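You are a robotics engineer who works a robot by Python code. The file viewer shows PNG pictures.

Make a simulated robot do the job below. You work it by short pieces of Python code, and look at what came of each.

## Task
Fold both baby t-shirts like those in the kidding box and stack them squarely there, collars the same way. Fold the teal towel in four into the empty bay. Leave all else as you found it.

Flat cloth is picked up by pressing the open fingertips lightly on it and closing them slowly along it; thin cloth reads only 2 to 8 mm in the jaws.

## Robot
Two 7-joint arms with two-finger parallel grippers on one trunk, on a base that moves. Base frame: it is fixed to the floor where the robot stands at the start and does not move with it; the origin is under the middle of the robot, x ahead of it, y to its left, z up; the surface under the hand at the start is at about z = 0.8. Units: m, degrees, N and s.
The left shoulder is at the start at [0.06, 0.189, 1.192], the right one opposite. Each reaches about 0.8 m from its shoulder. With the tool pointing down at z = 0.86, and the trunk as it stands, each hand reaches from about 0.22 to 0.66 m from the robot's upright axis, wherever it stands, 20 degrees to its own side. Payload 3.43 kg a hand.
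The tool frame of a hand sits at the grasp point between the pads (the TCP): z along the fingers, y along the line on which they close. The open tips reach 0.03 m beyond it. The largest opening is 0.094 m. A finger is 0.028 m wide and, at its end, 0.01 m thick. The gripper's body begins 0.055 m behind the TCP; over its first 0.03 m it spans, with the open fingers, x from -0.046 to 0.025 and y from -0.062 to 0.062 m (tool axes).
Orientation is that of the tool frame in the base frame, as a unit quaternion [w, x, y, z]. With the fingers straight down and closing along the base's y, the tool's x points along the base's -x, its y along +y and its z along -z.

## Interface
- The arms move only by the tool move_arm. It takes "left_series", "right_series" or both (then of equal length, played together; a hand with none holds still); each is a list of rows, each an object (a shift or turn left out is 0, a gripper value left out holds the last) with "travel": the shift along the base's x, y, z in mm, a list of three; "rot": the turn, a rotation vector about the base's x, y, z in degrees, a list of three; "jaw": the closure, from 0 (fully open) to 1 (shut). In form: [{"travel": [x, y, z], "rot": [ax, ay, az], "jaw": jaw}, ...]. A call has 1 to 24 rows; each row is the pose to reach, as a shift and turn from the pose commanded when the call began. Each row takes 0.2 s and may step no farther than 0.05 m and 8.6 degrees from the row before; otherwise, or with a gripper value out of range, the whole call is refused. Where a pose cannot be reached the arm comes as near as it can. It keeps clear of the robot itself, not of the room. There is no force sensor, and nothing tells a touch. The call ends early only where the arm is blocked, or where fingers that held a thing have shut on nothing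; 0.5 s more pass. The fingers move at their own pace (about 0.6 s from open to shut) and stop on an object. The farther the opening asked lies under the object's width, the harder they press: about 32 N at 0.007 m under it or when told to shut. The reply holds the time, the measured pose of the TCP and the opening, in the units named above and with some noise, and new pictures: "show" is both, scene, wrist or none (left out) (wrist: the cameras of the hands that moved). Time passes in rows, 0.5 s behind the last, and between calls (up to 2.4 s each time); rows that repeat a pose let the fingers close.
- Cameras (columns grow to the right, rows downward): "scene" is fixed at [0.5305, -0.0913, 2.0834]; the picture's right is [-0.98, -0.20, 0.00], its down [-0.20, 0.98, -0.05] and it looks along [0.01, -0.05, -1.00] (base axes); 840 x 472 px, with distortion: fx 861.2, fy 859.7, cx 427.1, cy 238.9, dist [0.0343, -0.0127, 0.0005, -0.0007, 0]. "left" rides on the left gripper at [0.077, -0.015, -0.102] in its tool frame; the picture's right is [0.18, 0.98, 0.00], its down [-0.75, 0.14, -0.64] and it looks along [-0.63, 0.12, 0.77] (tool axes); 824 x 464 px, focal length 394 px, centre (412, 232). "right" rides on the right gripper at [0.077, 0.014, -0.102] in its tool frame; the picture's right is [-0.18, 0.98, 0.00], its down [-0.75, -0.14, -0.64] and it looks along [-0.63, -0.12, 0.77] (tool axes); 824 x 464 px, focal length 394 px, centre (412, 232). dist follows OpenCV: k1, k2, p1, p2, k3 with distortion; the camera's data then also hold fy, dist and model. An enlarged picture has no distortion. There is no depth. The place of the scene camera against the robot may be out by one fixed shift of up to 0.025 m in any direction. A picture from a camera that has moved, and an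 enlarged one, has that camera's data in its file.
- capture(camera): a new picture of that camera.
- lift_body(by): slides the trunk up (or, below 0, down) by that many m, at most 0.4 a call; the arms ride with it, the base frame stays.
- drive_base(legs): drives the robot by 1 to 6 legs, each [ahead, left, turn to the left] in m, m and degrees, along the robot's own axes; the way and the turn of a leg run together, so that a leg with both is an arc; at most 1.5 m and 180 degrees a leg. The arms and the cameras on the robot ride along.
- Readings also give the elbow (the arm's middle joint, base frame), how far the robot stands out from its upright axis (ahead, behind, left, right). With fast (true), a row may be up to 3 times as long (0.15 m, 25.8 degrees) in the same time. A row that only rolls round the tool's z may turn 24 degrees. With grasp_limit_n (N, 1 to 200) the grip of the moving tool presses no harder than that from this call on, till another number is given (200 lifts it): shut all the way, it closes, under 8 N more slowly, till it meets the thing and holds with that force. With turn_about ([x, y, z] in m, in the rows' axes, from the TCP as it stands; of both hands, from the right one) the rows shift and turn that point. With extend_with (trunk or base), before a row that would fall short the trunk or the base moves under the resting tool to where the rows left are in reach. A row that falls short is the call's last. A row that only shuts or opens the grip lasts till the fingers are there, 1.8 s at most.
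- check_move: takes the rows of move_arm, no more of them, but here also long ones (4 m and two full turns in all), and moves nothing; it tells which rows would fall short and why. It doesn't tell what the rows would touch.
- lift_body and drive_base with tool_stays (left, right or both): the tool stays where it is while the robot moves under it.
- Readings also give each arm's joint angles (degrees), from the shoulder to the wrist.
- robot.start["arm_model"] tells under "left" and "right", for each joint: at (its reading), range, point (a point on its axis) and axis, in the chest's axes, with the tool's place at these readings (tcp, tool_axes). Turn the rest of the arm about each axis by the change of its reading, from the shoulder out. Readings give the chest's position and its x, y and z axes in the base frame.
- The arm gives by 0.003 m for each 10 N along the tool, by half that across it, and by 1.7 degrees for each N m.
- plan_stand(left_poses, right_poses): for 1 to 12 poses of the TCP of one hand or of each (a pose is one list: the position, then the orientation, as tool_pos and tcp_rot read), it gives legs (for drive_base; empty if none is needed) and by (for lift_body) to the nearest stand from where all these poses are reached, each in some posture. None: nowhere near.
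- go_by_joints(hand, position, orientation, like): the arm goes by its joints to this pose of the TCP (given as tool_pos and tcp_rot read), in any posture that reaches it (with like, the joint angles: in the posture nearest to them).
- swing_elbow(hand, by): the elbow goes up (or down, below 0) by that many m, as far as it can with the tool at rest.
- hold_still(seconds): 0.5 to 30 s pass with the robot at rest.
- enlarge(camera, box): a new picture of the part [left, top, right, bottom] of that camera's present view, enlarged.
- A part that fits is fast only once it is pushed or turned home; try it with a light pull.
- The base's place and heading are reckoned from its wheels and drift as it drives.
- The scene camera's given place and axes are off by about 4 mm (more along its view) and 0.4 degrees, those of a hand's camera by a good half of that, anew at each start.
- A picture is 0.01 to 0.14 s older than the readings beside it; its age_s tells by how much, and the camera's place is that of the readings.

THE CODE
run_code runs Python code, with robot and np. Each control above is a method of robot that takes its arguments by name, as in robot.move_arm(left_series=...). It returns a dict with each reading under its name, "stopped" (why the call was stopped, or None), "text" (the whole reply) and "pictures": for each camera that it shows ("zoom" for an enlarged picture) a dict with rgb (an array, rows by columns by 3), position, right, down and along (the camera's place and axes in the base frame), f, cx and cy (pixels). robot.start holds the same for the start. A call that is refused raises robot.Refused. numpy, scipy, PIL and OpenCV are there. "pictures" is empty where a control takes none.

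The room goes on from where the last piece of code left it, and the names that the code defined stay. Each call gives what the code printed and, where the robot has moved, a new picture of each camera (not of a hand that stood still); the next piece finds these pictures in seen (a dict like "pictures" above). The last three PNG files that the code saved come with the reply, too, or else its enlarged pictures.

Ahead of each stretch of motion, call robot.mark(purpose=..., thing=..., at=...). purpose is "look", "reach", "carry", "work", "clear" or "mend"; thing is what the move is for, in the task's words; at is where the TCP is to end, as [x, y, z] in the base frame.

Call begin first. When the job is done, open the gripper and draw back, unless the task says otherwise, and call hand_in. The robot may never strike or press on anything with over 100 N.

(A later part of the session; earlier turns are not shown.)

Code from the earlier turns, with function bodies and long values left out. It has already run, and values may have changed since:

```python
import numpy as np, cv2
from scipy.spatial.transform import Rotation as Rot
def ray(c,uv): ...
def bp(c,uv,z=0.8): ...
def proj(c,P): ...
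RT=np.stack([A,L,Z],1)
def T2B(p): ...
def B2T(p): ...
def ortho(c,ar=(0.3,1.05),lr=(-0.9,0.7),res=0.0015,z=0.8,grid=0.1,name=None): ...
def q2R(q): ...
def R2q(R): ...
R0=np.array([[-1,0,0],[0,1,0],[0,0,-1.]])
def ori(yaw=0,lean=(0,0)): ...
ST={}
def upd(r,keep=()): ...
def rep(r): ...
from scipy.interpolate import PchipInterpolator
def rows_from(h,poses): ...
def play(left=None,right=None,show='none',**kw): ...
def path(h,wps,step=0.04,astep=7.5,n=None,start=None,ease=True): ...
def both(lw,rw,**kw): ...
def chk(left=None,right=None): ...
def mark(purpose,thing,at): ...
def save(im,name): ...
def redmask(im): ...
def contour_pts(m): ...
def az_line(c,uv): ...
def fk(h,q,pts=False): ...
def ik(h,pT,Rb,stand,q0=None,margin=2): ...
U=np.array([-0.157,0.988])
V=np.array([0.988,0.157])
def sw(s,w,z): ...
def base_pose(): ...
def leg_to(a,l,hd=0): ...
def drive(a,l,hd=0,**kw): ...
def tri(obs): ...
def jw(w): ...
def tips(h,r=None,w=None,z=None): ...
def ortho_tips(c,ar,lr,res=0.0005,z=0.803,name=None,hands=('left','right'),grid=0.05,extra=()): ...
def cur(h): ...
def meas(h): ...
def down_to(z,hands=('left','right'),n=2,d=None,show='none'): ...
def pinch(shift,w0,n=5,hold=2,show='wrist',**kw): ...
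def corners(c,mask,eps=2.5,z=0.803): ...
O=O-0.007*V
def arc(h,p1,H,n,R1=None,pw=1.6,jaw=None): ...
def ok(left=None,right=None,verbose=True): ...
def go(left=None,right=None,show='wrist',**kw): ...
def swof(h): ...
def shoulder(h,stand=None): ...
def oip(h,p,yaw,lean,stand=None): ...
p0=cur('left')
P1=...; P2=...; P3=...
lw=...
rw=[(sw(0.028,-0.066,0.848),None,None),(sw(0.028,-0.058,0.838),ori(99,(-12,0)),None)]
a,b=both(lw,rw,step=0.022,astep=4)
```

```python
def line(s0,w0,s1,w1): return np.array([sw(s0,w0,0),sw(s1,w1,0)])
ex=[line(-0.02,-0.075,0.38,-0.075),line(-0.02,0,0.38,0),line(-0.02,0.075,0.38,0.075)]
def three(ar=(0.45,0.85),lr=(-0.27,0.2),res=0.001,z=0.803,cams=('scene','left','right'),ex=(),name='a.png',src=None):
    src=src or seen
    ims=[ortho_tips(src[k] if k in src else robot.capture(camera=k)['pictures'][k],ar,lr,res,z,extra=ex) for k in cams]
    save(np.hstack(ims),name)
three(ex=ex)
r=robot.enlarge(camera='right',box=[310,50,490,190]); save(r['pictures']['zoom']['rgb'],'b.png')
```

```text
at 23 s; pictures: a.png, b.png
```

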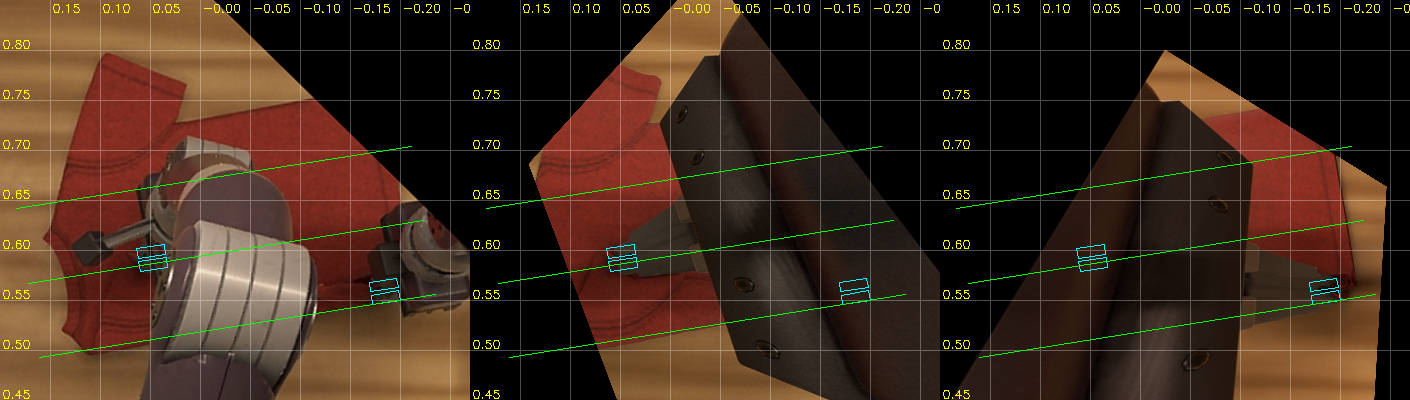

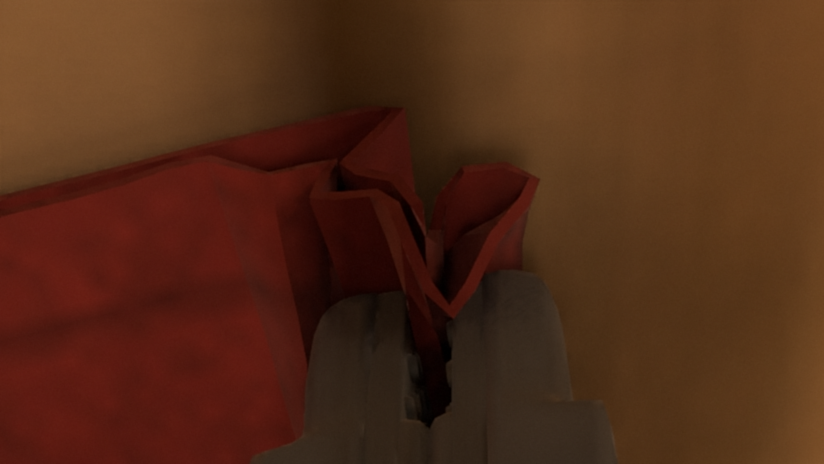

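```python
mark('clear','red baby t-shirt, near side fold',sw(0.25,0.12,0.90))
lw=[(sw(0.251,0.035,0.843),None,jw(0.03)),(sw(0.251,0.075,0.843),oip('left',sw(0.251,0.075,0),-81,-4),None),(sw(0.251,0.10,0.875),ori(-81),jw(0.036)),(sw(0.251,0.13,0.89),ori(-81),None)]
rw=[(sw(0.028,-0.036,0.838),None,jw(0.03)),(sw(0.028,-0.002,0.837),ori(99,(-4,0)),None),(sw(0.028,0.025,0.87),ori(99),jw(0.036)),(sw(0.028,0.05,0.89),ori(99),None)]
a,b=both(lw,rw,step=0.014,astep=4); print(len(a))
r=go(a,b)
three(ex=ex)
```

```text
10
left tcp [0.7162 0.0655 0.8898] z [-0.01  0.   -1.  ] y [ 0.99  0.16 -0.01] w 0.0366 J [-9.2, 59.4, 8.0, 76.5, -0.3, 36.4, -72.0] elb [0.53 0.09 1.29]
right tcp [ 0.6717 -0.1679  0.8894] z [-0.  0. -1.] y [-0.99 -0.16  0.  ] w 0.0366 J [-8.9, 47.1, 21.9, 82.3, 0.2, 28.5, -90.3] elb [ 0.51 -0.19  1.32]
t 25.3 base [ 0.1746 -0.0458] 0.2 chest z 1.1839 stopped None
at 25 s; pictures: scene, right, left, a.png
```

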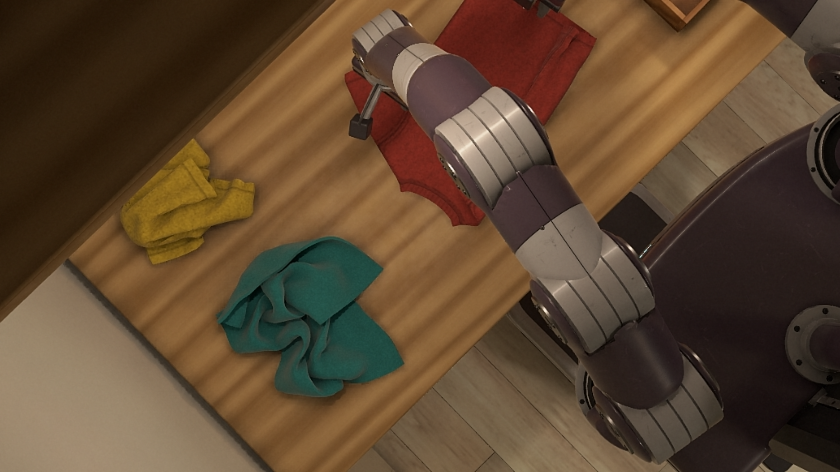

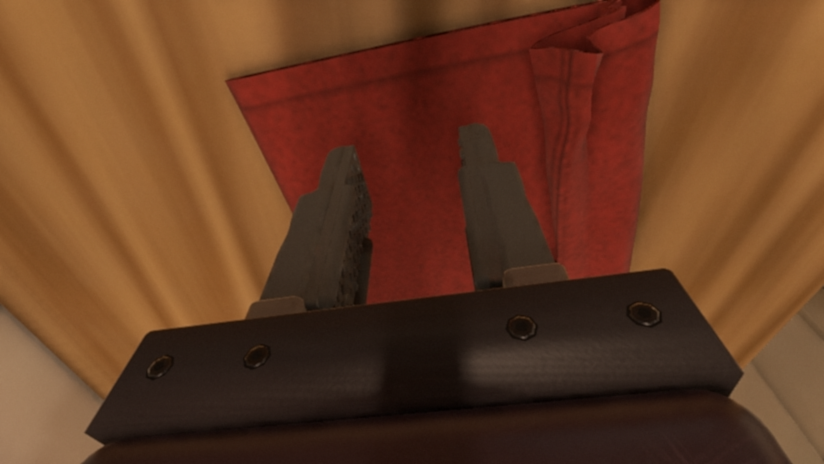

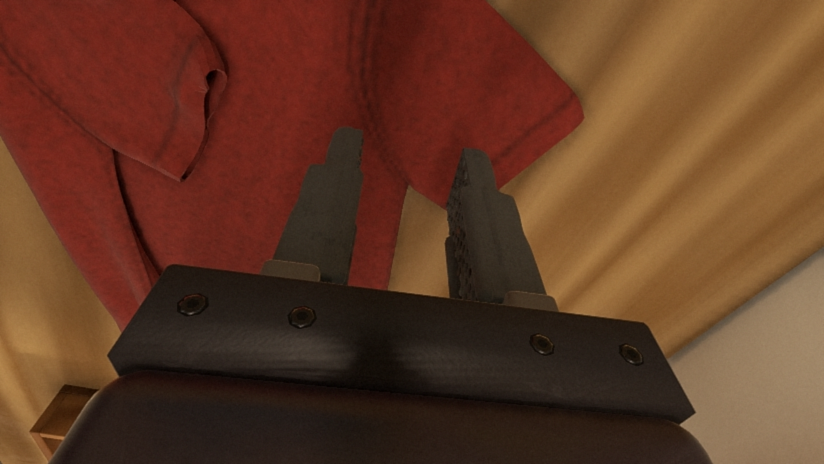

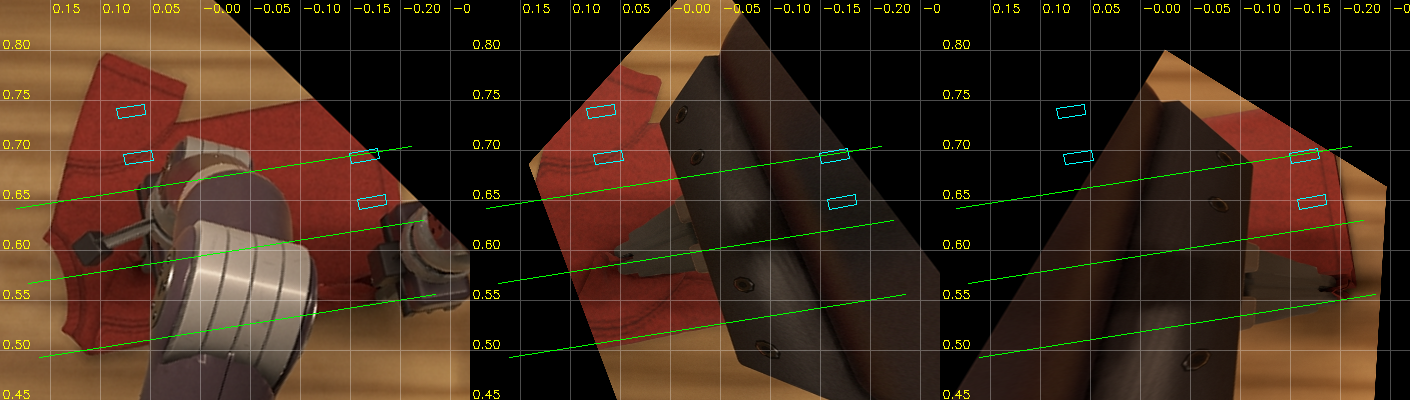

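```python
def cap(k): return robot.capture(camera=k)['pictures'][k]
def three(ar=(0.45,0.85),lr=(-0.27,0.2),res=0.001,z=0.803,cams=('scene','left','right'),ex=(),name='a.png'):
    global CAP
    CAP={k:cap(k) for k in cams}
    ims=[ortho_tips(CAP[k],ar,lr,res,z,extra=ex) for k in cams]
    save(np.hstack(ims),name)
def zoom(cam,box,name,flip=False,gain=1.0):
    z=robot.enlarge(camera=cam,box=[int(b) for b in box])['pictures']['zoom']; im=z['rgb']
    if flip: im=im[::-1,::-1]
    save(np.clip(im*gain,0,255).astype(np.uint8),name); return z
three(ex=ex)
zoom('right',[480,0,700,180],'b.png',gain=1.4); zoom('left',[0,0,300,330],'c.png',gain=1.4)
def swp(c,uv,z=0.803):
    t=B2T(bp(c,uv,z))[:,:2]; return np.c_[(t-O)@U,(t-O)@V]
print(swp(CAP['right'],[(227,80),(290,205),(660,5),(633,265)],0.798))
print(swp(CAP['left'],[(583,120),(408,186),(490,0)],0.804))
```

```text
[[-0.0003  0.1355]
 [ 0.0759  0.1336]
 [ 0.0036 -0.0634]
 [ 0.1669 -0.0798]]
[[0.2619 0.2154]
 [0.2071 0.136 ]
 [0.3038 0.1534]]
at 25 s; pictures: a.png, b.png, c.png
```

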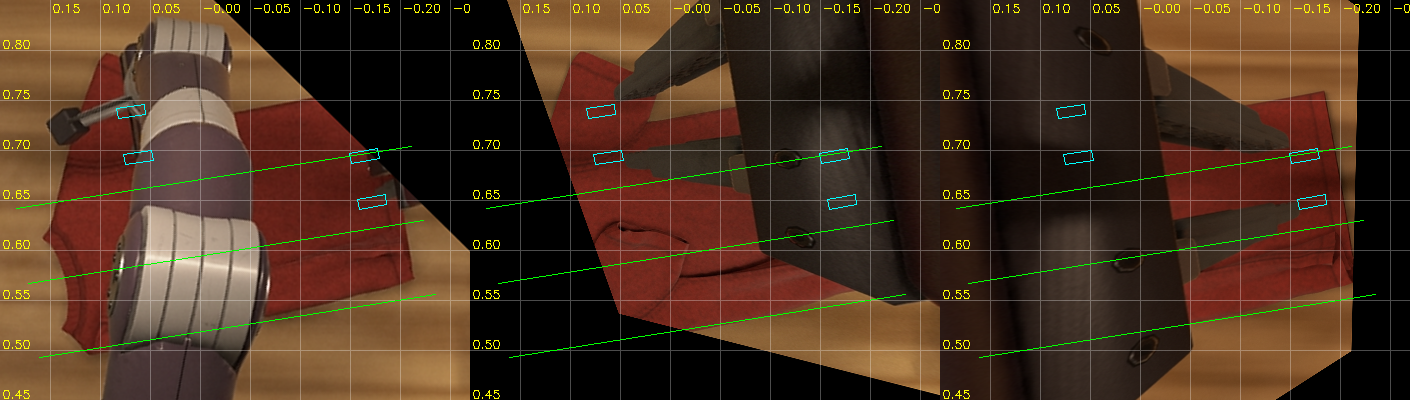

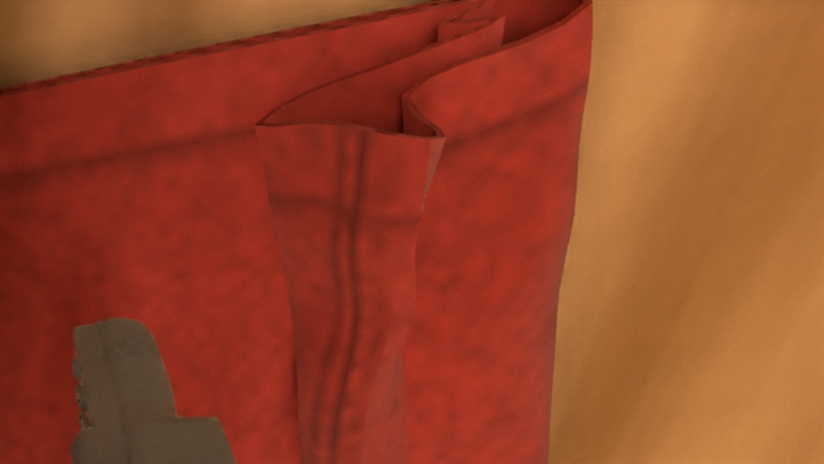

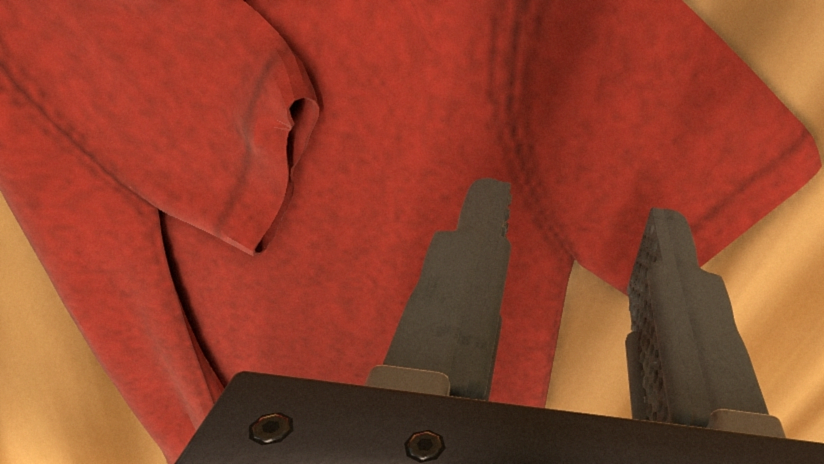

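```python
def touch(targets,press=0.002,show='wrist',step=0.03,via=0.025,pre=None):
    """targets: hand->(xy, R, width, expected told touch z). Comes down, then trims the height by the arm's give."""
    W={}
    for h,(xy,R,w,z) in targets.items():
        W[h]=(pre.get(h,[]) if pre else [])+[(np.r_[xy[:2],z+via],R,jw(w)),(np.r_[xy[:2],z-press],R,jw(w))]
    if len(W)==2: a,b=both(W['left'],W['right'],step=step); P=dict(left=a,right=b)
    else: P={h:path(h,W[h],step=step) for h in W}
    for h in P:   # slow last bit
        p,R,j=P[h][-1]; P[h].insert(-1,(p+np.array([0,0,0.005]),R,j)) if (len(P[h])<2 or P[h][-2][0][2]-p[2]>0.008) else P[h].append(P[h][-1])
    if not ok(**P): raise RuntimeError('not in reach')
    r=play(show=show,**P)
    for it in range(4):
        d={h:meas(h)[2]-cur(h)[2] for h in targets}; print('give',{h:round(v,4) for h,v in d.items()})
        need={h:cur(h)[2]-0.003 for h in d if d[h]<0.0009}
        if not need: break
        r=play(show=show,**{h:[(T2B(np.r_[cur(h)[:2],z]),ST[h]['R'],ST[h]['jaw'])] for h,z in need.items()})
    rep(r); return r
def pinch(shift,n=5,hold=2,press=0.0017,show='wrist',**kw):
    P={}
    for h,d in shift.items():
        p0=cur(h).copy(); w=0.094*(1-ST[h]['jaw'])
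        if press is not None: p0[2]=meas(h)[2]-press
        d=np.r_[d,0] if len(d)==2 else np.array(d)
        lag=1 if np.linalg.norm(d)>0.004 else 0
        P[h]=[(T2B(p0+d*min(1,(i+1)/n)),ST[h]['R'],jw(w*(1-np.clip((i+1-lag)/n,0,1)))) for i in range(n+lag)]
        P[h]+=[P[h][-1]]*hold
    r=play(show=show,**P,**kw); rep(r); return r
mark('reach','red baby t-shirt, far sleeve and hem corner',sw(0.25,0.19,0.833))
r=touch({'left':(sw(0.251,0.190,0),ori(-81,(2,0)),0.032,0.833),'right':(sw(0.026,0.116,0),ori(99),0.032,0.828)})
```

```text
give {'left': np.float64(0.0055), 'right': np.float64(0.0008)}
give {'left': np.float64(0.0055), 'right': np.float64(0.0034)}
left tcp [0.7764 0.0751 0.8365] z [ 0.03 -0.   -1.  ] y [0.99 0.15 0.03] w 0.0314 J [-7.2, 79.3, 1.6, 52.9, -0.4, 44.4, -73.9] elb [0.55 0.1  1.2 ]
right tcp [ 0.7373 -0.1592  0.8264] z [-0. -0. -1.] y [-0.99 -0.16  0.  ] w 0.0307 J [-8.7, 70.0, 13.6, 57.8, 0.0, 38.8, -90.3] elb [ 0.55 -0.19  1.22]
t 27.4 base [ 0.1746 -0.0458] 0.2 chest z 1.1841 stopped None
at 27 s; pictures: scene, right, left
```

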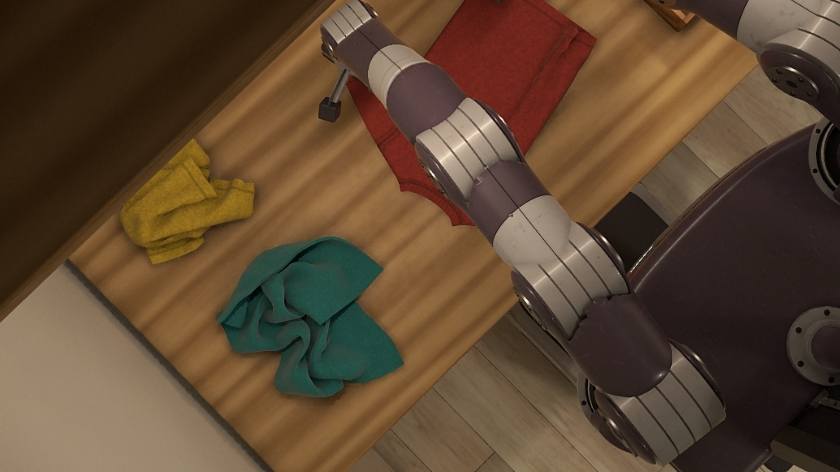

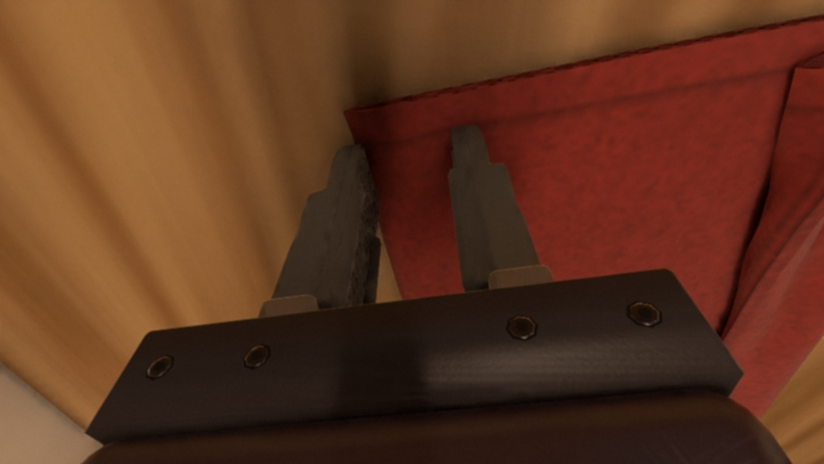

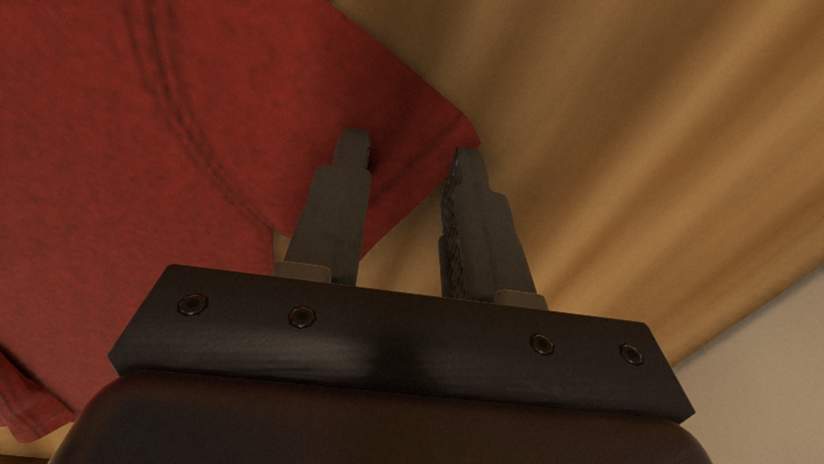

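```python
mark('work','red baby t-shirt, far side fold',sw(0.25,-0.02,0.845))
r=pinch({'left':-0.013*V,'right':-0.013*V},n=4)
zoom('right',[310,50,490,190],'b.png',gain=1.4); zoom('left',[320,50,500,190],'c.png',gain=1.4)
print(swof('left'),swof('right'))
```

```text
left tcp [0.7638 0.0731 0.8367] z [ 0.03  0.   -1.  ] y [0.99 0.15 0.03] w 0.0026 J [-7.6, 74.9, 4.3, 58.8, -0.5, 39.8, -73.4] elb [0.55 0.1  1.22]
right tcp [ 0.7251 -0.1614  0.8265] z [-0.  0. -1.] y [-0.99 -0.16  0.  ] w 0.0037 J [-8.6, 66.3, 16.2, 62.4, 0.1, 35.1, -90.4] elb [ 0.54 -0.19  1.23]
t 29.5 base [ 0.1746 -0.0458] 0.2 chest z 1.184 stopped None
[0.2514 0.1784 0.8367] [0.0258 0.1034 0.8265]
at 30 s; pictures: scene, right, left, b.png, c.png
```

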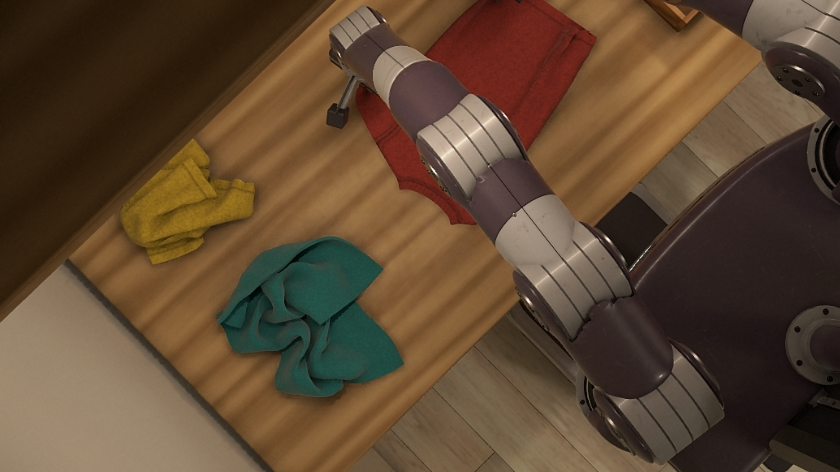

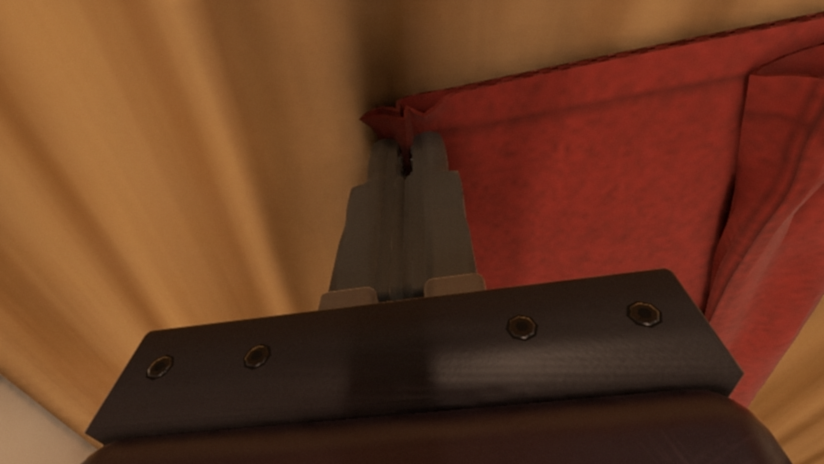

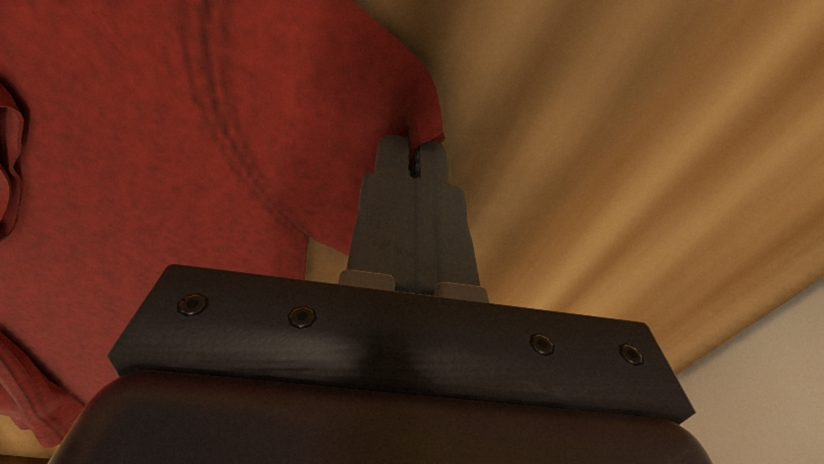

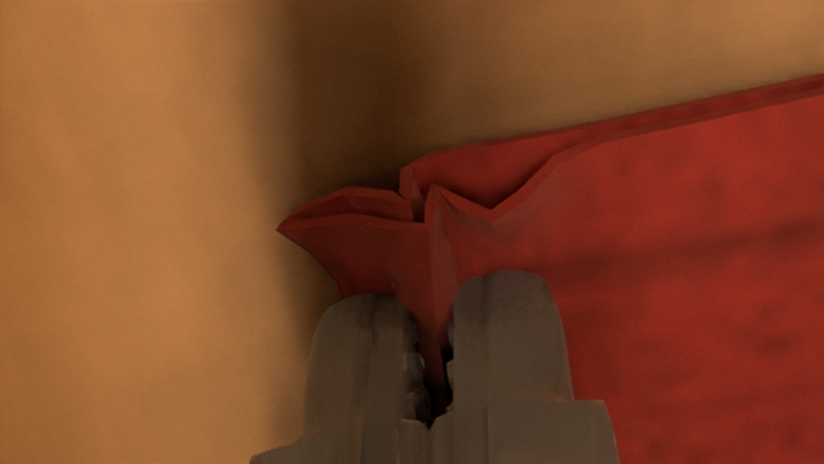

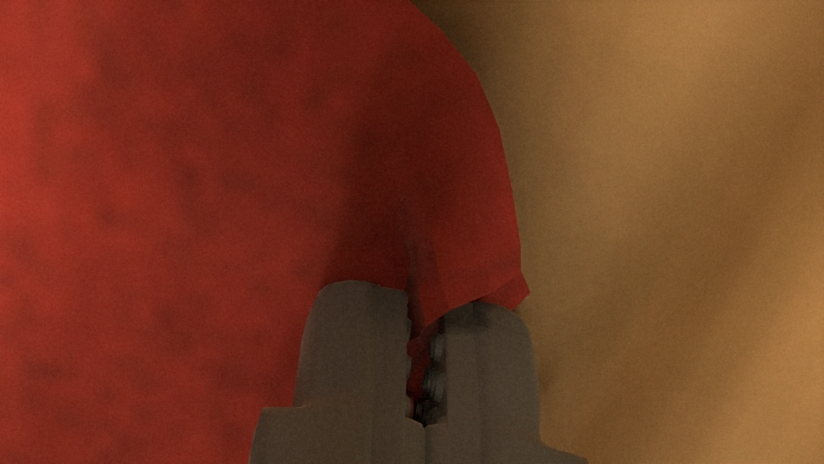

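```python
def tip_of(h): return cur(h)+0.03*(RT.T@ST[h]['R'])[:,2]
def tcp_from_tip(t,R): return np.array(t,float)-0.03*(RT.T@R)[:,2]
def arc_tip(h,t1,H,n,yaw,lean0,lean1,pw=1.6,yaw1=None,t0=None):
    t0=tip_of(h) if t0 is None else t0; out=[]; yaw1=yaw if yaw1 is None else yaw1
    for i in range(1,n+1):
        u=i/n; e=0.5*u+0.5*(0.5-0.5*np.cos(np.pi*u))
        t=t0+(np.array(t1)-t0)*e; t[2]+=H*(1-abs(2*e-1)**pw)
        R=oip(h,t,yaw+(yaw1-yaw)*e,lean0+(lean1-lean0)*e)
        out.append((T2B(tcp_from_tip(t,R)),R,ST[h]['jaw']))
    return out
a=arc_tip('left',sw(0.251,-0.027,0.805+0.017),0.08,13,-81,2,30)
b=arc_tip('right',sw(0.026,0.062,0.797+0.013),0.018,13,99,0,30)
r=go(a,b)
three(ex=ex)
```

```text
left tcp [0.5467 0.0452 0.8477] z [ 0.47 -0.15 -0.87] y [0.88 0.18 0.44] w 0.0026 J [-17.1, 38.4, 43.5, 113.6, -0.5, -45.2, -64.2] elb [0.49 0.06 1.3 ]
right tcp [ 0.6688 -0.1696  0.836 ] z [ 0.49  0.07 -0.87] y [-0.86 -0.14 -0.5 ] w 0.0033 J [-8.9, 43.8, 40.2, 90.2, 1.0, -24.0, -91.1] elb [ 0.51 -0.19  1.28]
t 32.6 base [ 0.1746 -0.0458] 0.2 chest z 1.184 stopped None
at 33 s; pictures: scene, right, left, a.png
```

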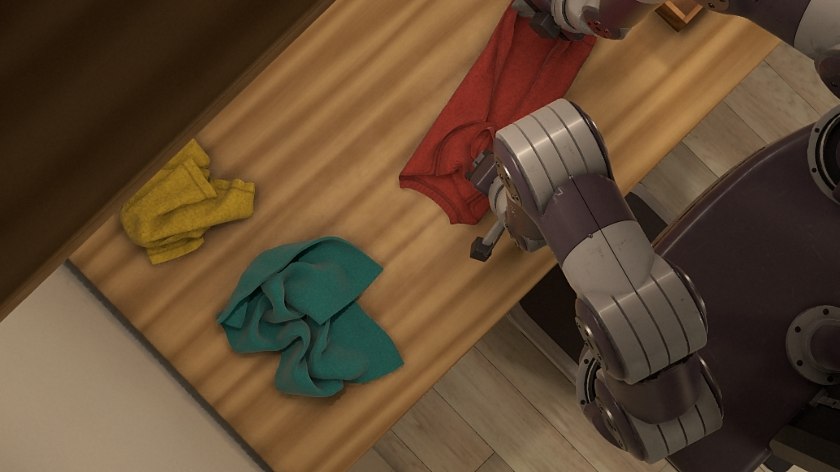

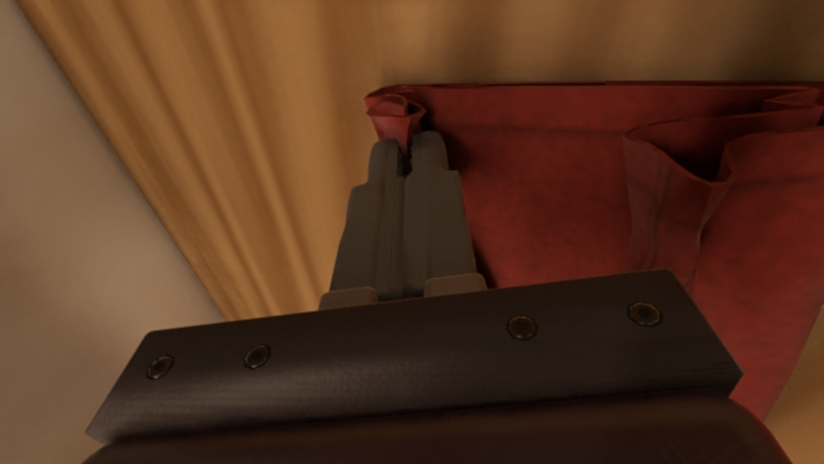

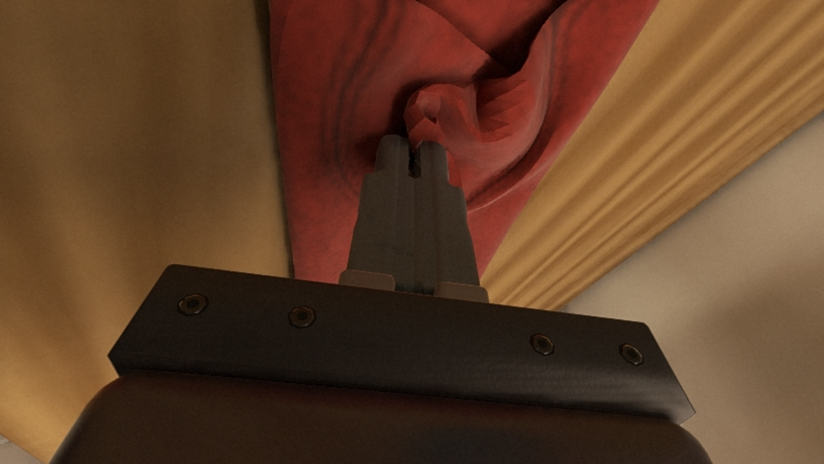

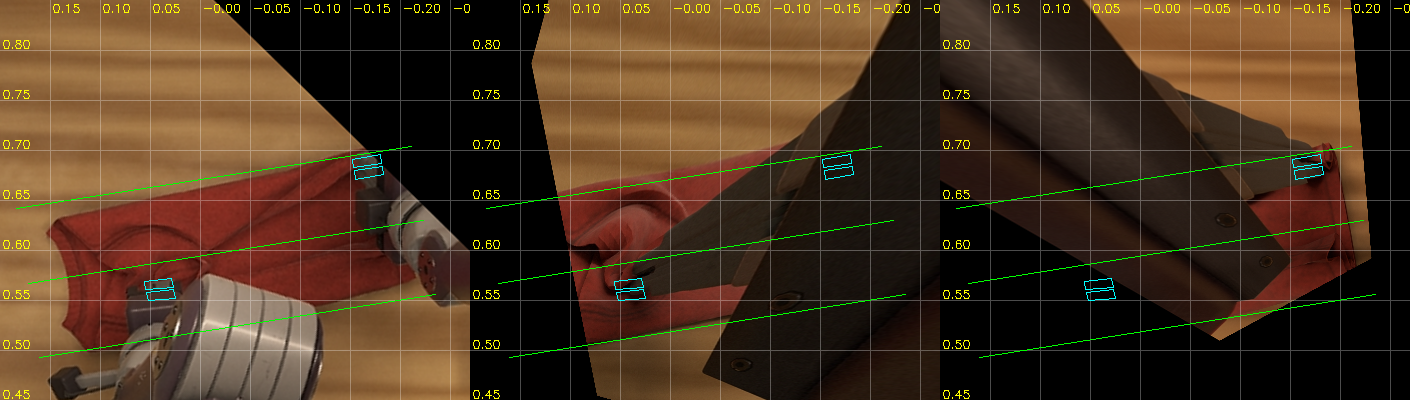

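```python
def wp_tip(h,t,yaw,lean,w=None):
    R=oip(h,t,yaw,lean); return (tcp_from_tip(t,R),R,None if w is None else jw(w))
mark('clear','red baby t-shirt, far side fold',sw(0.28,-0.08,0.93))
lw=[wp_tip('left',sw(0.251,-0.043,0.826),-81,30,0.024),wp_tip('left',sw(0.251,-0.062,0.829),-81,30),wp_tip('left',sw(0.26,-0.085,0.865),-81,24,0.03),wp_tip('left',sw(0.30,-0.085,0.93),-81,15)]
rw=[wp_tip('right',sw(0.026,0.047,0.816),99,30,0.024),wp_tip('right',sw(0.026,0.022,0.816),99,30),wp_tip('right',sw(0.026,-0.005,0.86),99,20,0.03),wp_tip('right',sw(0.026,-0.01,0.92),99,0)]
a,b=both(lw,rw,step=0.016,astep=5); print(len(a))
r=go(a,b)
three(ex=ex)
zoom('scene',[370,0,630,240],'b.png',gain=1.3)
```

```text
10
left tcp [0.4888 0.0827 0.959 ] z [ 0.25 -0.06 -0.97] y [0.96 0.16 0.24] w 0.0307 J [-13.0, 12.7, 33.2, 134.8, -0.7, -15.5, -67.8] elb [0.41 0.1  1.43]
right tcp [ 0.6133 -0.1788  0.9494] z [-0.01 -0.   -1.  ] y [-0.99 -0.16  0.01] w 0.0296 J [-8.6, 29.1, 28.4, 96.4, 0.2, 26.5, -90.4] elb [ 0.46 -0.2   1.38]
t 36.0 base [ 0.1746 -0.0458] 0.2 chest z 1.188 stopped None
at 36 s; pictures: scene, right, left, a.png, b.png
```

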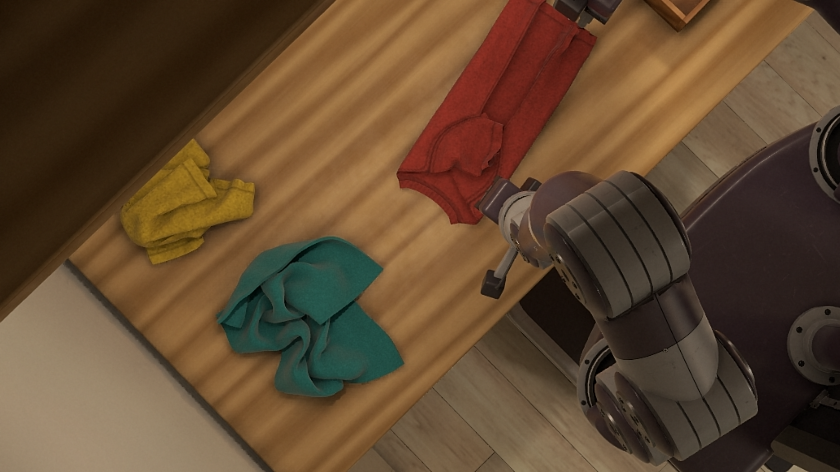

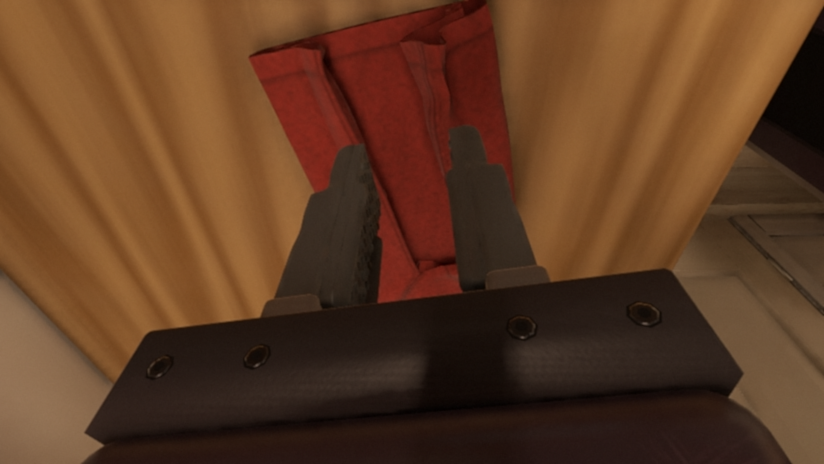

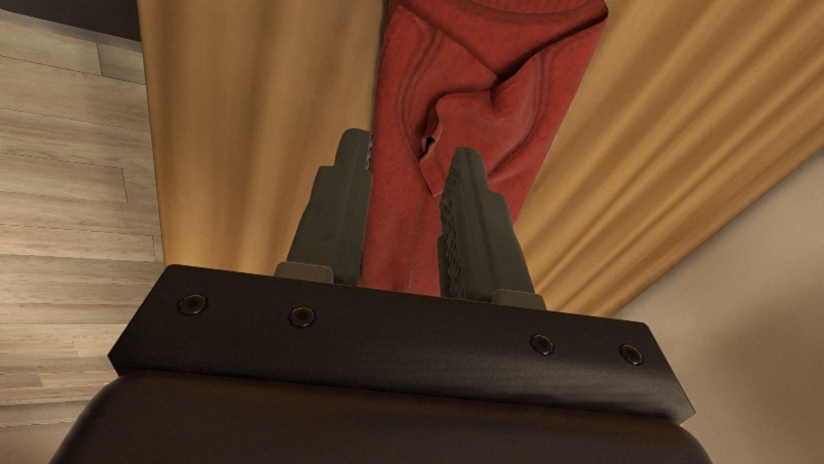

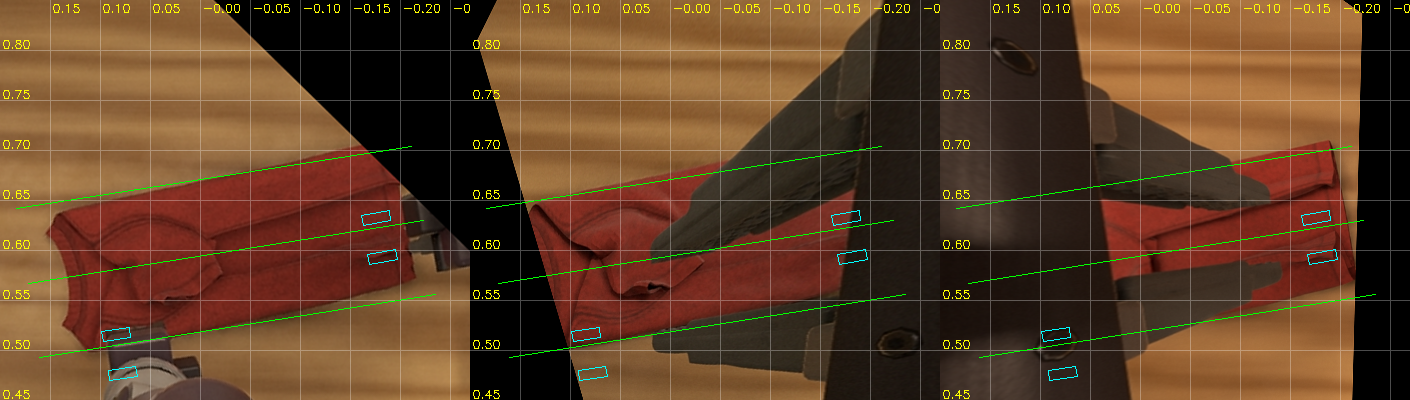

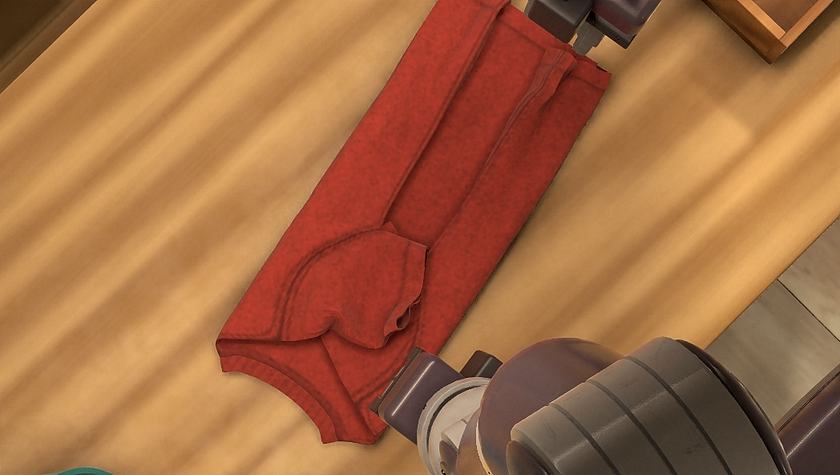

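```python
def arm_pts(h,q,stand):
    p,R,P=fk(h,q,True); Rc=Rot.from_rotvec([0,0,np.radians(stand[2])]).as_matrix(); o=np.array([stand[0],stand[1],stand[3]])
    segs=[(P[1],P[2],.06),(P[2],P[3],.06),(P[3],P[4],.06),(P[4],P[5],.042),(P[5],p-0.10*R[:,2],.04),
          (p+R@[-.012,-.03,-.075],p+R@[-.012,.03,-.075],.034),(p+R@[0.03,0,-.12],p+R@[0.08,0,-.105],.02),(p-0.05*R[:,2],p+0.02*R[:,2],.015)]
    return [(Rc@a+o,Rc@b+o,r) for a,b,r in segs]
def clearance(ql,qr,stand):
    t=np.linspace(0,1,12)[:,None]; best=(9,)
    for i,(a,b,r1) in enumerate(arm_pts('left',ql,stand)):
        for j,(c,d,r2) in enumerate(arm_pts('right',qr,stand)):
            D=np.linalg.norm((a+t*(b-a))[:,None]-(c+t*(d-c))[None],axis=2).min()-r1-r2
            if D<best[0]: best=(round(D,3),i,j)
    return best
def stand_now():
    p,hd=base_pose(); return (p[0],p[1],hd,ST['r']['chest position'][2])
def evalpair(pl,Rl,pr,Rr,stand,ql0=None,qr0=None,name=''):
    ql,e1,e2=ik('left',pl,Rl,stand,ql0); qr,e3,e4=ik('right',pr,Rr,stand,qr0)
    print(name,'L',ql.round(0),round(e1,1),round(e2,1),'R',qr.round(0),round(e3,1),round(e4,1),clearance(ql,qr,stand)); return ql,qr
print(swp(CAP['right'],[(249,56),(487,0),(320,48),(402,42)],0.80))
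for st in [stand_now(),(0.20,-0.05,0,1.185),(0.20,-0.02,0,1.185)]:
    print(st)
    ql=[-30,60,10,70,0,40,-140];qr=[0,40,35,100,0,-5,0]
    for s_,z,lean in [(0.018,0.83,8),(0.1,0.92,12),(0.18,0.96,16),(0.26,0.92,20),(0.335,0.845,22)]:
        ql,qr=evalpair(sw(s_,0.062-0.03*s_,z),ori(-168),sw(s_,-0.047-0.03*s_,z),ori(9,tuple(lean*V)),st,ql,qr,name=str(s_))
```

```text
[[ 0.0015  0.0848]
 [-0.0019 -0.0585]
 [ 0.005   0.0412]
 [ 0.0107 -0.0076]]
(np.float64(0.17464783635919426), np.float64(-0.04576170074475062), 0.20000000000000284, 1.188)
0.018 L [ -35.   87.   -1.   42.    0.   52. -133.] 0.0 0.0 R [-7. 43. 35. 99. -3. -5.  1.] 0.0 0.0 (np.float64(0.006), 2, 3)
0.1 L [ -29.   58.    8.   73.    0.   41. -139.] 0.0 0.0 R [-22.  38.  14. 122.  27.  -6. -15.] 0.0 0.0 (np.float64(-0.007), 2, 2)
0.18 L [ -21.   45.   11.   88.    0.   37. -147.] 0.0 0.0 R [-37.  42.  -5. 131.  77.  -7. -51.] 0.0 0.0 (np.float64(-0.004), 2, 2)
0.26 L [ -11.   44.   16.   94.    0.   26. -157.] 0.0 0.0 R [-49.  50.  -2. 120.  75. -13. -35.] 0.0 0.0 (np.float64(-0.014), 1, 2)
0.335 L [  -1.   52.   20.   92.    0.   16. -167.] 0.0 0.0 R [-58.  68.  -4. 104.  86. -17. -38.] 0.0 0.0 (np.float64(-0.021), 1, 2)
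(0.2, -0.05, 0, 1.185)
0.018 L [ -36.   78.    5.   53.    0.   44. -132.] 0.0 0.0 R [ -8.  40.  38. 103.  -1.  -9.  -0.] 0.0 0.0 (np.float64(-0.007), 2, 2)
0.1 L [ -30.   53.   11.   79.    0.   37. -138.] 0.0 0.0 R [-25.  32.  22. 122.  25.  -8.  -9.] 0.0 0.0 (np.float64(-0.012), 2, 2)
0.18 L [ -21.   40.   14.   93.    0.   33. -147.] 0.0 0.0 R [-40.  38.  -0. 132.  69.  -9. -39.] 0.0 0.0 (np.float64(-0.005), 2, 2)
0.26 L [ -11.   39.   19.   99.    0.   22. -157.] 0.0 0.0 R [-53.  48.   1. 122.  73. -14. -30.] 0.0 0.0 (np.float64(-0.016), 1, 2)
0.335 L [  -0.   48.   24.   96.    0.   12. -168.] 0.0 0.0 R [-62.  65.  -2. 105.  85. -17. -33.] 0.0 0.0 (np.float64(-0.023), 1, 2)
(0.2, -0.02, 0, 1.185)
0.018 L [ -39.   84.    1.   45.    0.   50. -129.] 0.0 0.0 R [ -2.  40.  38. 103.  -6. -10.  -1.] 0.0 0.0 (np.float64(0.008), 2, 2)
0.1 L [ -33.   56.    9.   76.    0.   40. -135.] 0.0 0.0 R [-19.  27.  29. 120.  15.  -8.  -5.] 0.0 0.0 (np.float64(-0.005), 2, 2)
0.18 L [ -25.   42.   12.   91.    0.   35. -143.] 0.0 0.0 R [-36.  32.   8. 132.  50.  -9. -24.] 0.0 0.0 (np.float64(-0.004), 2, 2)
0.26 L [ -16.   41.   18.   98.    0.   23. -152.] 0.0 0.0 R [-50.  42.   8. 123.  57. -15. -17.] 0.0 0.0 (np.float64(-0.013), 1, 2)
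0.335 L [  -5.   48.   23.   97.    0.   12. -163.] 0.0 0.0 R [-60.  60.   5. 107.  68. -18. -18.] 0.0 0.0 (np.float64(-0.025), 1, 2)
at 36 s; pictures: none, as the robot has not moved
```

```python
import itertools,time
def base_amax(st):
    c=np.array([[.26,.2,0],[.2,.26,0],[.26,-.2,0],[.2,-.26,0],[.245,.245,0],[.245,-.245,0],[-.26,.26,0],[-.26,-.26,0]]); return (Rot.from_rotvec([0,0,np.radians(st[2])]).apply(c)[:,0]+st[0]).max()
t0=time.time(); res=[]
for hd in (-15,-25,-35,-45):
  for l in (0.03,0.08,0.13,0.18):
    a_=0.47-base_amax((0,0,hd)); st=(a_,l,hd,1.185)
    ql=[-30,60,10,70,0,40,-120];qr=[0,40,35,100,0,-5,20]; cl=[];er=[];j6=[]
    for s_,z in [(0.018,0.83),(0.18,0.96),(0.335,0.845)]:
        pl=sw(s_,0.064-0.03*s_,z);pr=sw(s_,-0.044-0.03*s_,z)
        ql,e1,e2=ik('left',pl,ori(-171),st,ql); qr,e3,e4=ik('right',pr,oip('right',pr,9,8,st),st,qr)
        cl.append(clearance(ql,qr,st)[0]); er.append(max(e1,e3,e2,e4)); j6.append((round(ql[5]),round(qr[5]),round(ql[6])))
    print(hd,l,round(a_,3),np.array(cl),np.round(er,1),j6)
print(time.time()-t0)
```

```text
-15 0.03 0.167 [0.021 0.026 0.011] [0. 0. 0.] [(53, 5, -129), (34, 17, -142), (8, 14, -161)]
-15 0.08 0.167 [0.017 0.027 0.011] [8.6 0.  0. ] [(53, 6, -125), (38, 15, -137), (10, 8, -154)]
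-15 0.13 0.167 [0.007 0.027 0.011] [21.4  0.   0. ] [(53, 8, -122), (44, 14, -132), (14, 4, -147)]
-15 0.18 0.167 [-0.003  0.026 -0.001] [41.  0.  0.] [(53, 12, -119), (51, 14, -128), (19, 0, -140)]
-25 0.03 0.144 [0.026 0.026 0.022] [0. 0. 0.] [(47, 16, -130), (33, 25, -144), (9, 22, -164)]
-25 0.08 0.144 [0.022 0.027 0.017] [3.8 0.  0. ] [(53, 17, -127), (36, 23, -138), (8, 17, -156)]
-25 0.13 0.144 [0.013 0.027 0.022] [14.3  0.   0. ] [(53, 19, -123), (41, 22, -133), (11, 13, -149)]
-25 0.18 0.144 [0.002 0.026 0.025] [30.4  0.   0. ] [(53, 22, -120), (47, 22, -129), (16, 9, -143)]
-35 0.03 0.129 [0.026 0.027 0.006] [0. 0. 0.] [(41, 25, -132), (30, 32, -147), (7, 30, -168)]
-35 0.08 0.129 [0.026 0.027 0.022] [0. 0. 0.] [(51, 27, -128), (33, 31, -141), (8, 25, -160)]
-35 0.13 0.129 [0.019 0.027 0.025] [6.9 0.  0. ] [(53, 29, -124), (37, 30, -135), (8, 20, -152)]
-35 0.18 0.129 [0.009 0.026 0.027] [19.3  0.   0. ] [(53, 33, -121), (43, 30, -131), (12, 17, -145)]
-45 0.03 0.124 [ 0.026  0.027 -0.026] [0. 0. 0.] [(34, 34, -134), (27, 38, -150), (1, 36, -170)]
-45 0.08 0.124 [ 0.026  0.027 -0.   ] [0. 0. 0.] [(42, 36, -129), (30, 37, -143), (5, 31, -164)]
-45 0.13 0.124 [0.026 0.026 0.02 ] [0. 0. 0.] [(53, 39, -125), (33, 36, -137), (6, 26, -156)]
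-45 0.18 0.124 [0.017 0.026 0.027] [8.8 0.  0. ] [(53, 45, -122), (37, 36, -132), (7, 23, -148)]
5.715662479400635
at 36 s; pictures: none, as the robot has not moved
```

```python
mark('reach','red baby t-shirt, hem corners',sw(0.017,0.0,0.83))
drive(0.125,0.07,-35)
pl=sw(0.017,0.068,0.865);pr=sw(0.017,-0.042,0.86)
a,b=both([(pl,ori(-171),jw(0.034))],[(pr,oip('right',pr,9,6),jw(0.034))])
r=go(a,b)
three(ar=(0.5,0.78),lr=(-0.3,-0.05),res=0.0006,z=0.803,ex=ex)
```

```text
left tcp [ 0.459  -0.0057  0.9592] z [ 0.17 -0.19 -0.97] y [ 0.88 -0.42  0.24] w 0.0307 J [-13.0, 12.7, 33.2, 134.8, -0.5, -15.6, -67.9] elb [0.4  0.06 1.43]
right tcp [ 0.411  -0.2913  0.9497] z [-0.01  0.01 -1.  ] y [-0.9   0.44  0.01] w 0.0296 J [-8.6, 29.0, 28.4, 96.5, 0.2, 26.4, -90.4] elb [ 0.28 -0.23  1.38]
t 38.5 base [0.1264 0.0643] -34.8 chest z 1.188 stopped None
left hand would fall short: row 5, 6, 7, 8, 9 (row 5: joint 5 at its end (1 is at the shoulder); short by 0.013 m and 2.0 degrees; another posture of the arm reaches the last pose; with extend_with the robot looks for a place from which the rows are in reach)
Traceback (most recent call last):
  File "code30", line 6, in <module>
    r=go(a,b)
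  File "code18", line 12, in go
    if not ok(left,right): raise RuntimeError('not in reach, not moved')
                           ^^^^^^^^^^^^^^^^^^^^^^^^^^^^^^^^^^^^^^^^^^^^^
RuntimeError: not in reach, not moved
at 38 s; pictures: scene, right, left
```

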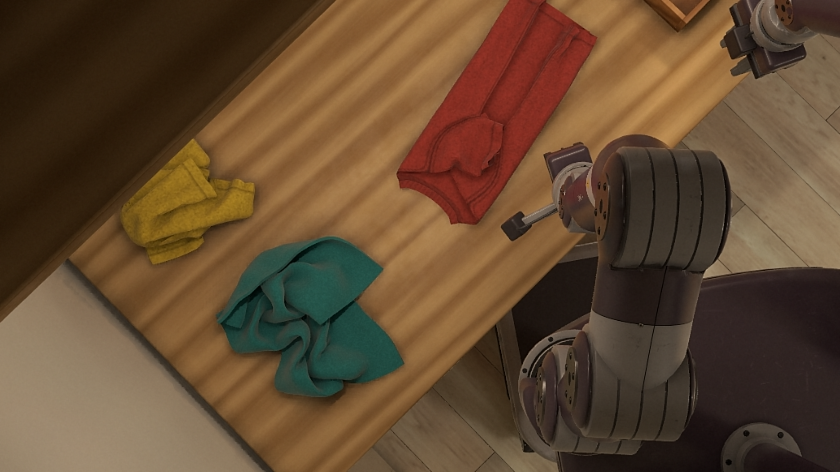

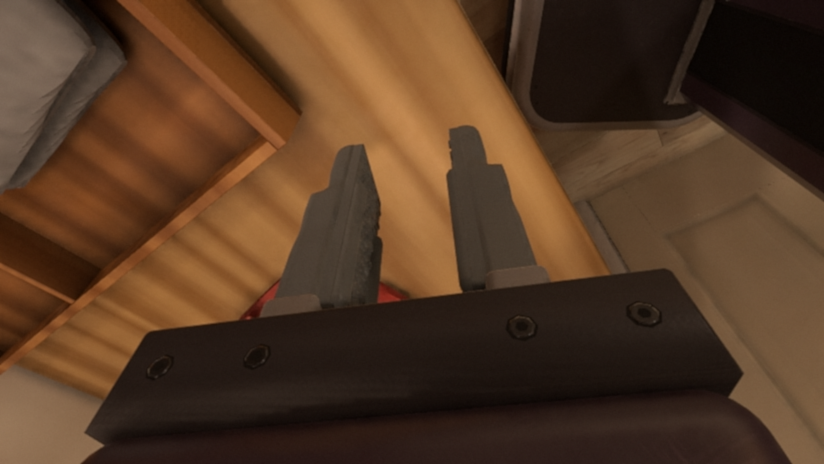

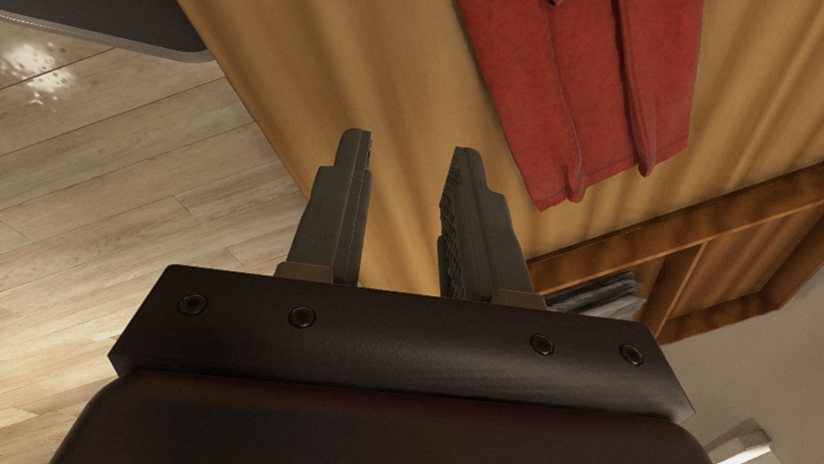

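```python
zoom('right',[0,0,260,230],'b.png',gain=1.4); zoom('left',[510,230,700,340],'c.png',gain=1.4,flip=True)
def frame_ip(h,t,stand=None):
    d=np.array(t[:2])-shoulder(h,stand); d/=np.linalg.norm(d); return d,np.array([-d[1],d[0]])
def mkR(h,t,yaw,lin,lside=0,stand=None):
    d,e=frame_ip(h,t,stand); return ori(yaw,tuple(lin*d+lside*e))
def decomp(h,p=None,R=None):
    p=ST[h]['p'] if p is None else p; R=ST[h]['R'] if R is None else R
    Rt=RT.T@R; z=Rt[:,2]; t=B2T(p)+0.03*z
    ang=np.degrees(np.arccos(np.clip(-z[2],-1,1))); n=np.linalg.norm(z[:2]); lean=ang*z[:2]/n if n>1e-6 else np.zeros(2)
    Ry=Rot.from_rotvec(np.radians([lean[1],-lean[0],0])).as_matrix().T@Rt@R0.T
    yaw=np.degrees(np.arctan2(Ry[1,0],Ry[0,0]))
    d,e=frame_ip(h,t); _,hd=base_pose()
    # unwrap by joint 7
    J=ST['r'][h+'_joint angles']; sg=1 if h=='left' else -1
    est=hd+sg*(J[0]+J[6]+J[4]*1.0)
    yaw+=360*round((est-yaw)/360)
    return np.r_[t,yaw,lean@d,lean@e,0.094*(1-ST[h]['jaw'])]
def W(t=None,yaw=None,lin=None,side=None,w=None): return (t,yaw,lin,side,w)
def keys(h,wps):
    K=[decomp(h)]
    for t,yaw,lin,side,w in wps:
        k=K[-1].copy()
        if t is not None: k[:3]=t
        for i,v in zip((3,4,5,6),(yaw,lin,side,w)):
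            if v is not None: k[i]=v
        K.append(k)
    return np.array(K)
def k2pose(h,k):
    R=mkR(h,k[:3],k[3],k[4],k[5]); return (T2B(tcp_from_tip(k[:3],R)),R,jw(k[6]))
def plan(step=0.04,astep=7.5,ease=True,n=None,**hw):
    """hw: left=[W..], right=[W..]; the hands share the timing when they have equally many way points"""
    K={h:keys(h,w) for h,w in hw.items() if w}
    C={h:np.maximum(np.maximum(np.linalg.norm(np.diff(k[:,:3],axis=0),axis=1)/step,np.linalg.norm(np.diff(k[:,3:6],axis=0),axis=1)/astep),0.5) for h,k in K.items()}
    if len(K)==2 and len(C['left'])==len(C['right']): C['left']=C['right']=np.maximum(C['left'],C['right'])
    T={h:np.r_[0,np.cumsum(c)] for h,c in C.items()}
    N=n or int(np.ceil(max(t[-1] for t in T.values())))
    while True:
        u=np.arange(1,N+1)/N
        if ease and N>3: u=0.6*u+0.4*(0.5-0.5*np.cos(np.pi*u))
        out={};good=True
        for h in K:
            X=PchipInterpolator(T[h],K[h])(np.clip(u,0,1)*T[h][-1]); out[h]=[k2pose(h,k) for k in X]
            ps=np.array([ST[h]['p']]+[o[0] for o in out[h]]); RR=Rot.from_matrix(np.array([ST[h]['R']]+[o[1] for o in out[h]]))
            if np.linalg.norm(np.diff(ps,axis=0),axis=1).max()>0.049 or np.degrees((RR[1:]*RR[:-1].inv()).magnitude()).max()>8.4: good=False
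        if good: return out
        N+=1
        if N>200: raise RuntimeError('no plan')
print(decomp('left'),decomp('right'))
P=plan(left=[W(sw(0.017,0.068,0.835),-171,0,0,0.034)],right=[W(sw(0.017,-0.042,0.83),9,6,0,0.034)])
print(len(P['left']),ok(**P))
```

```text
[   0.464    -0.0115    0.9302 -116.0776   14.8345   -0.3283    0.03  ] [ 0.4108 -0.2911  0.9197 64.1285 -0.4425  0.119   0.03  ]
9 True
at 38 s; pictures: scene, b.png, c.png
```

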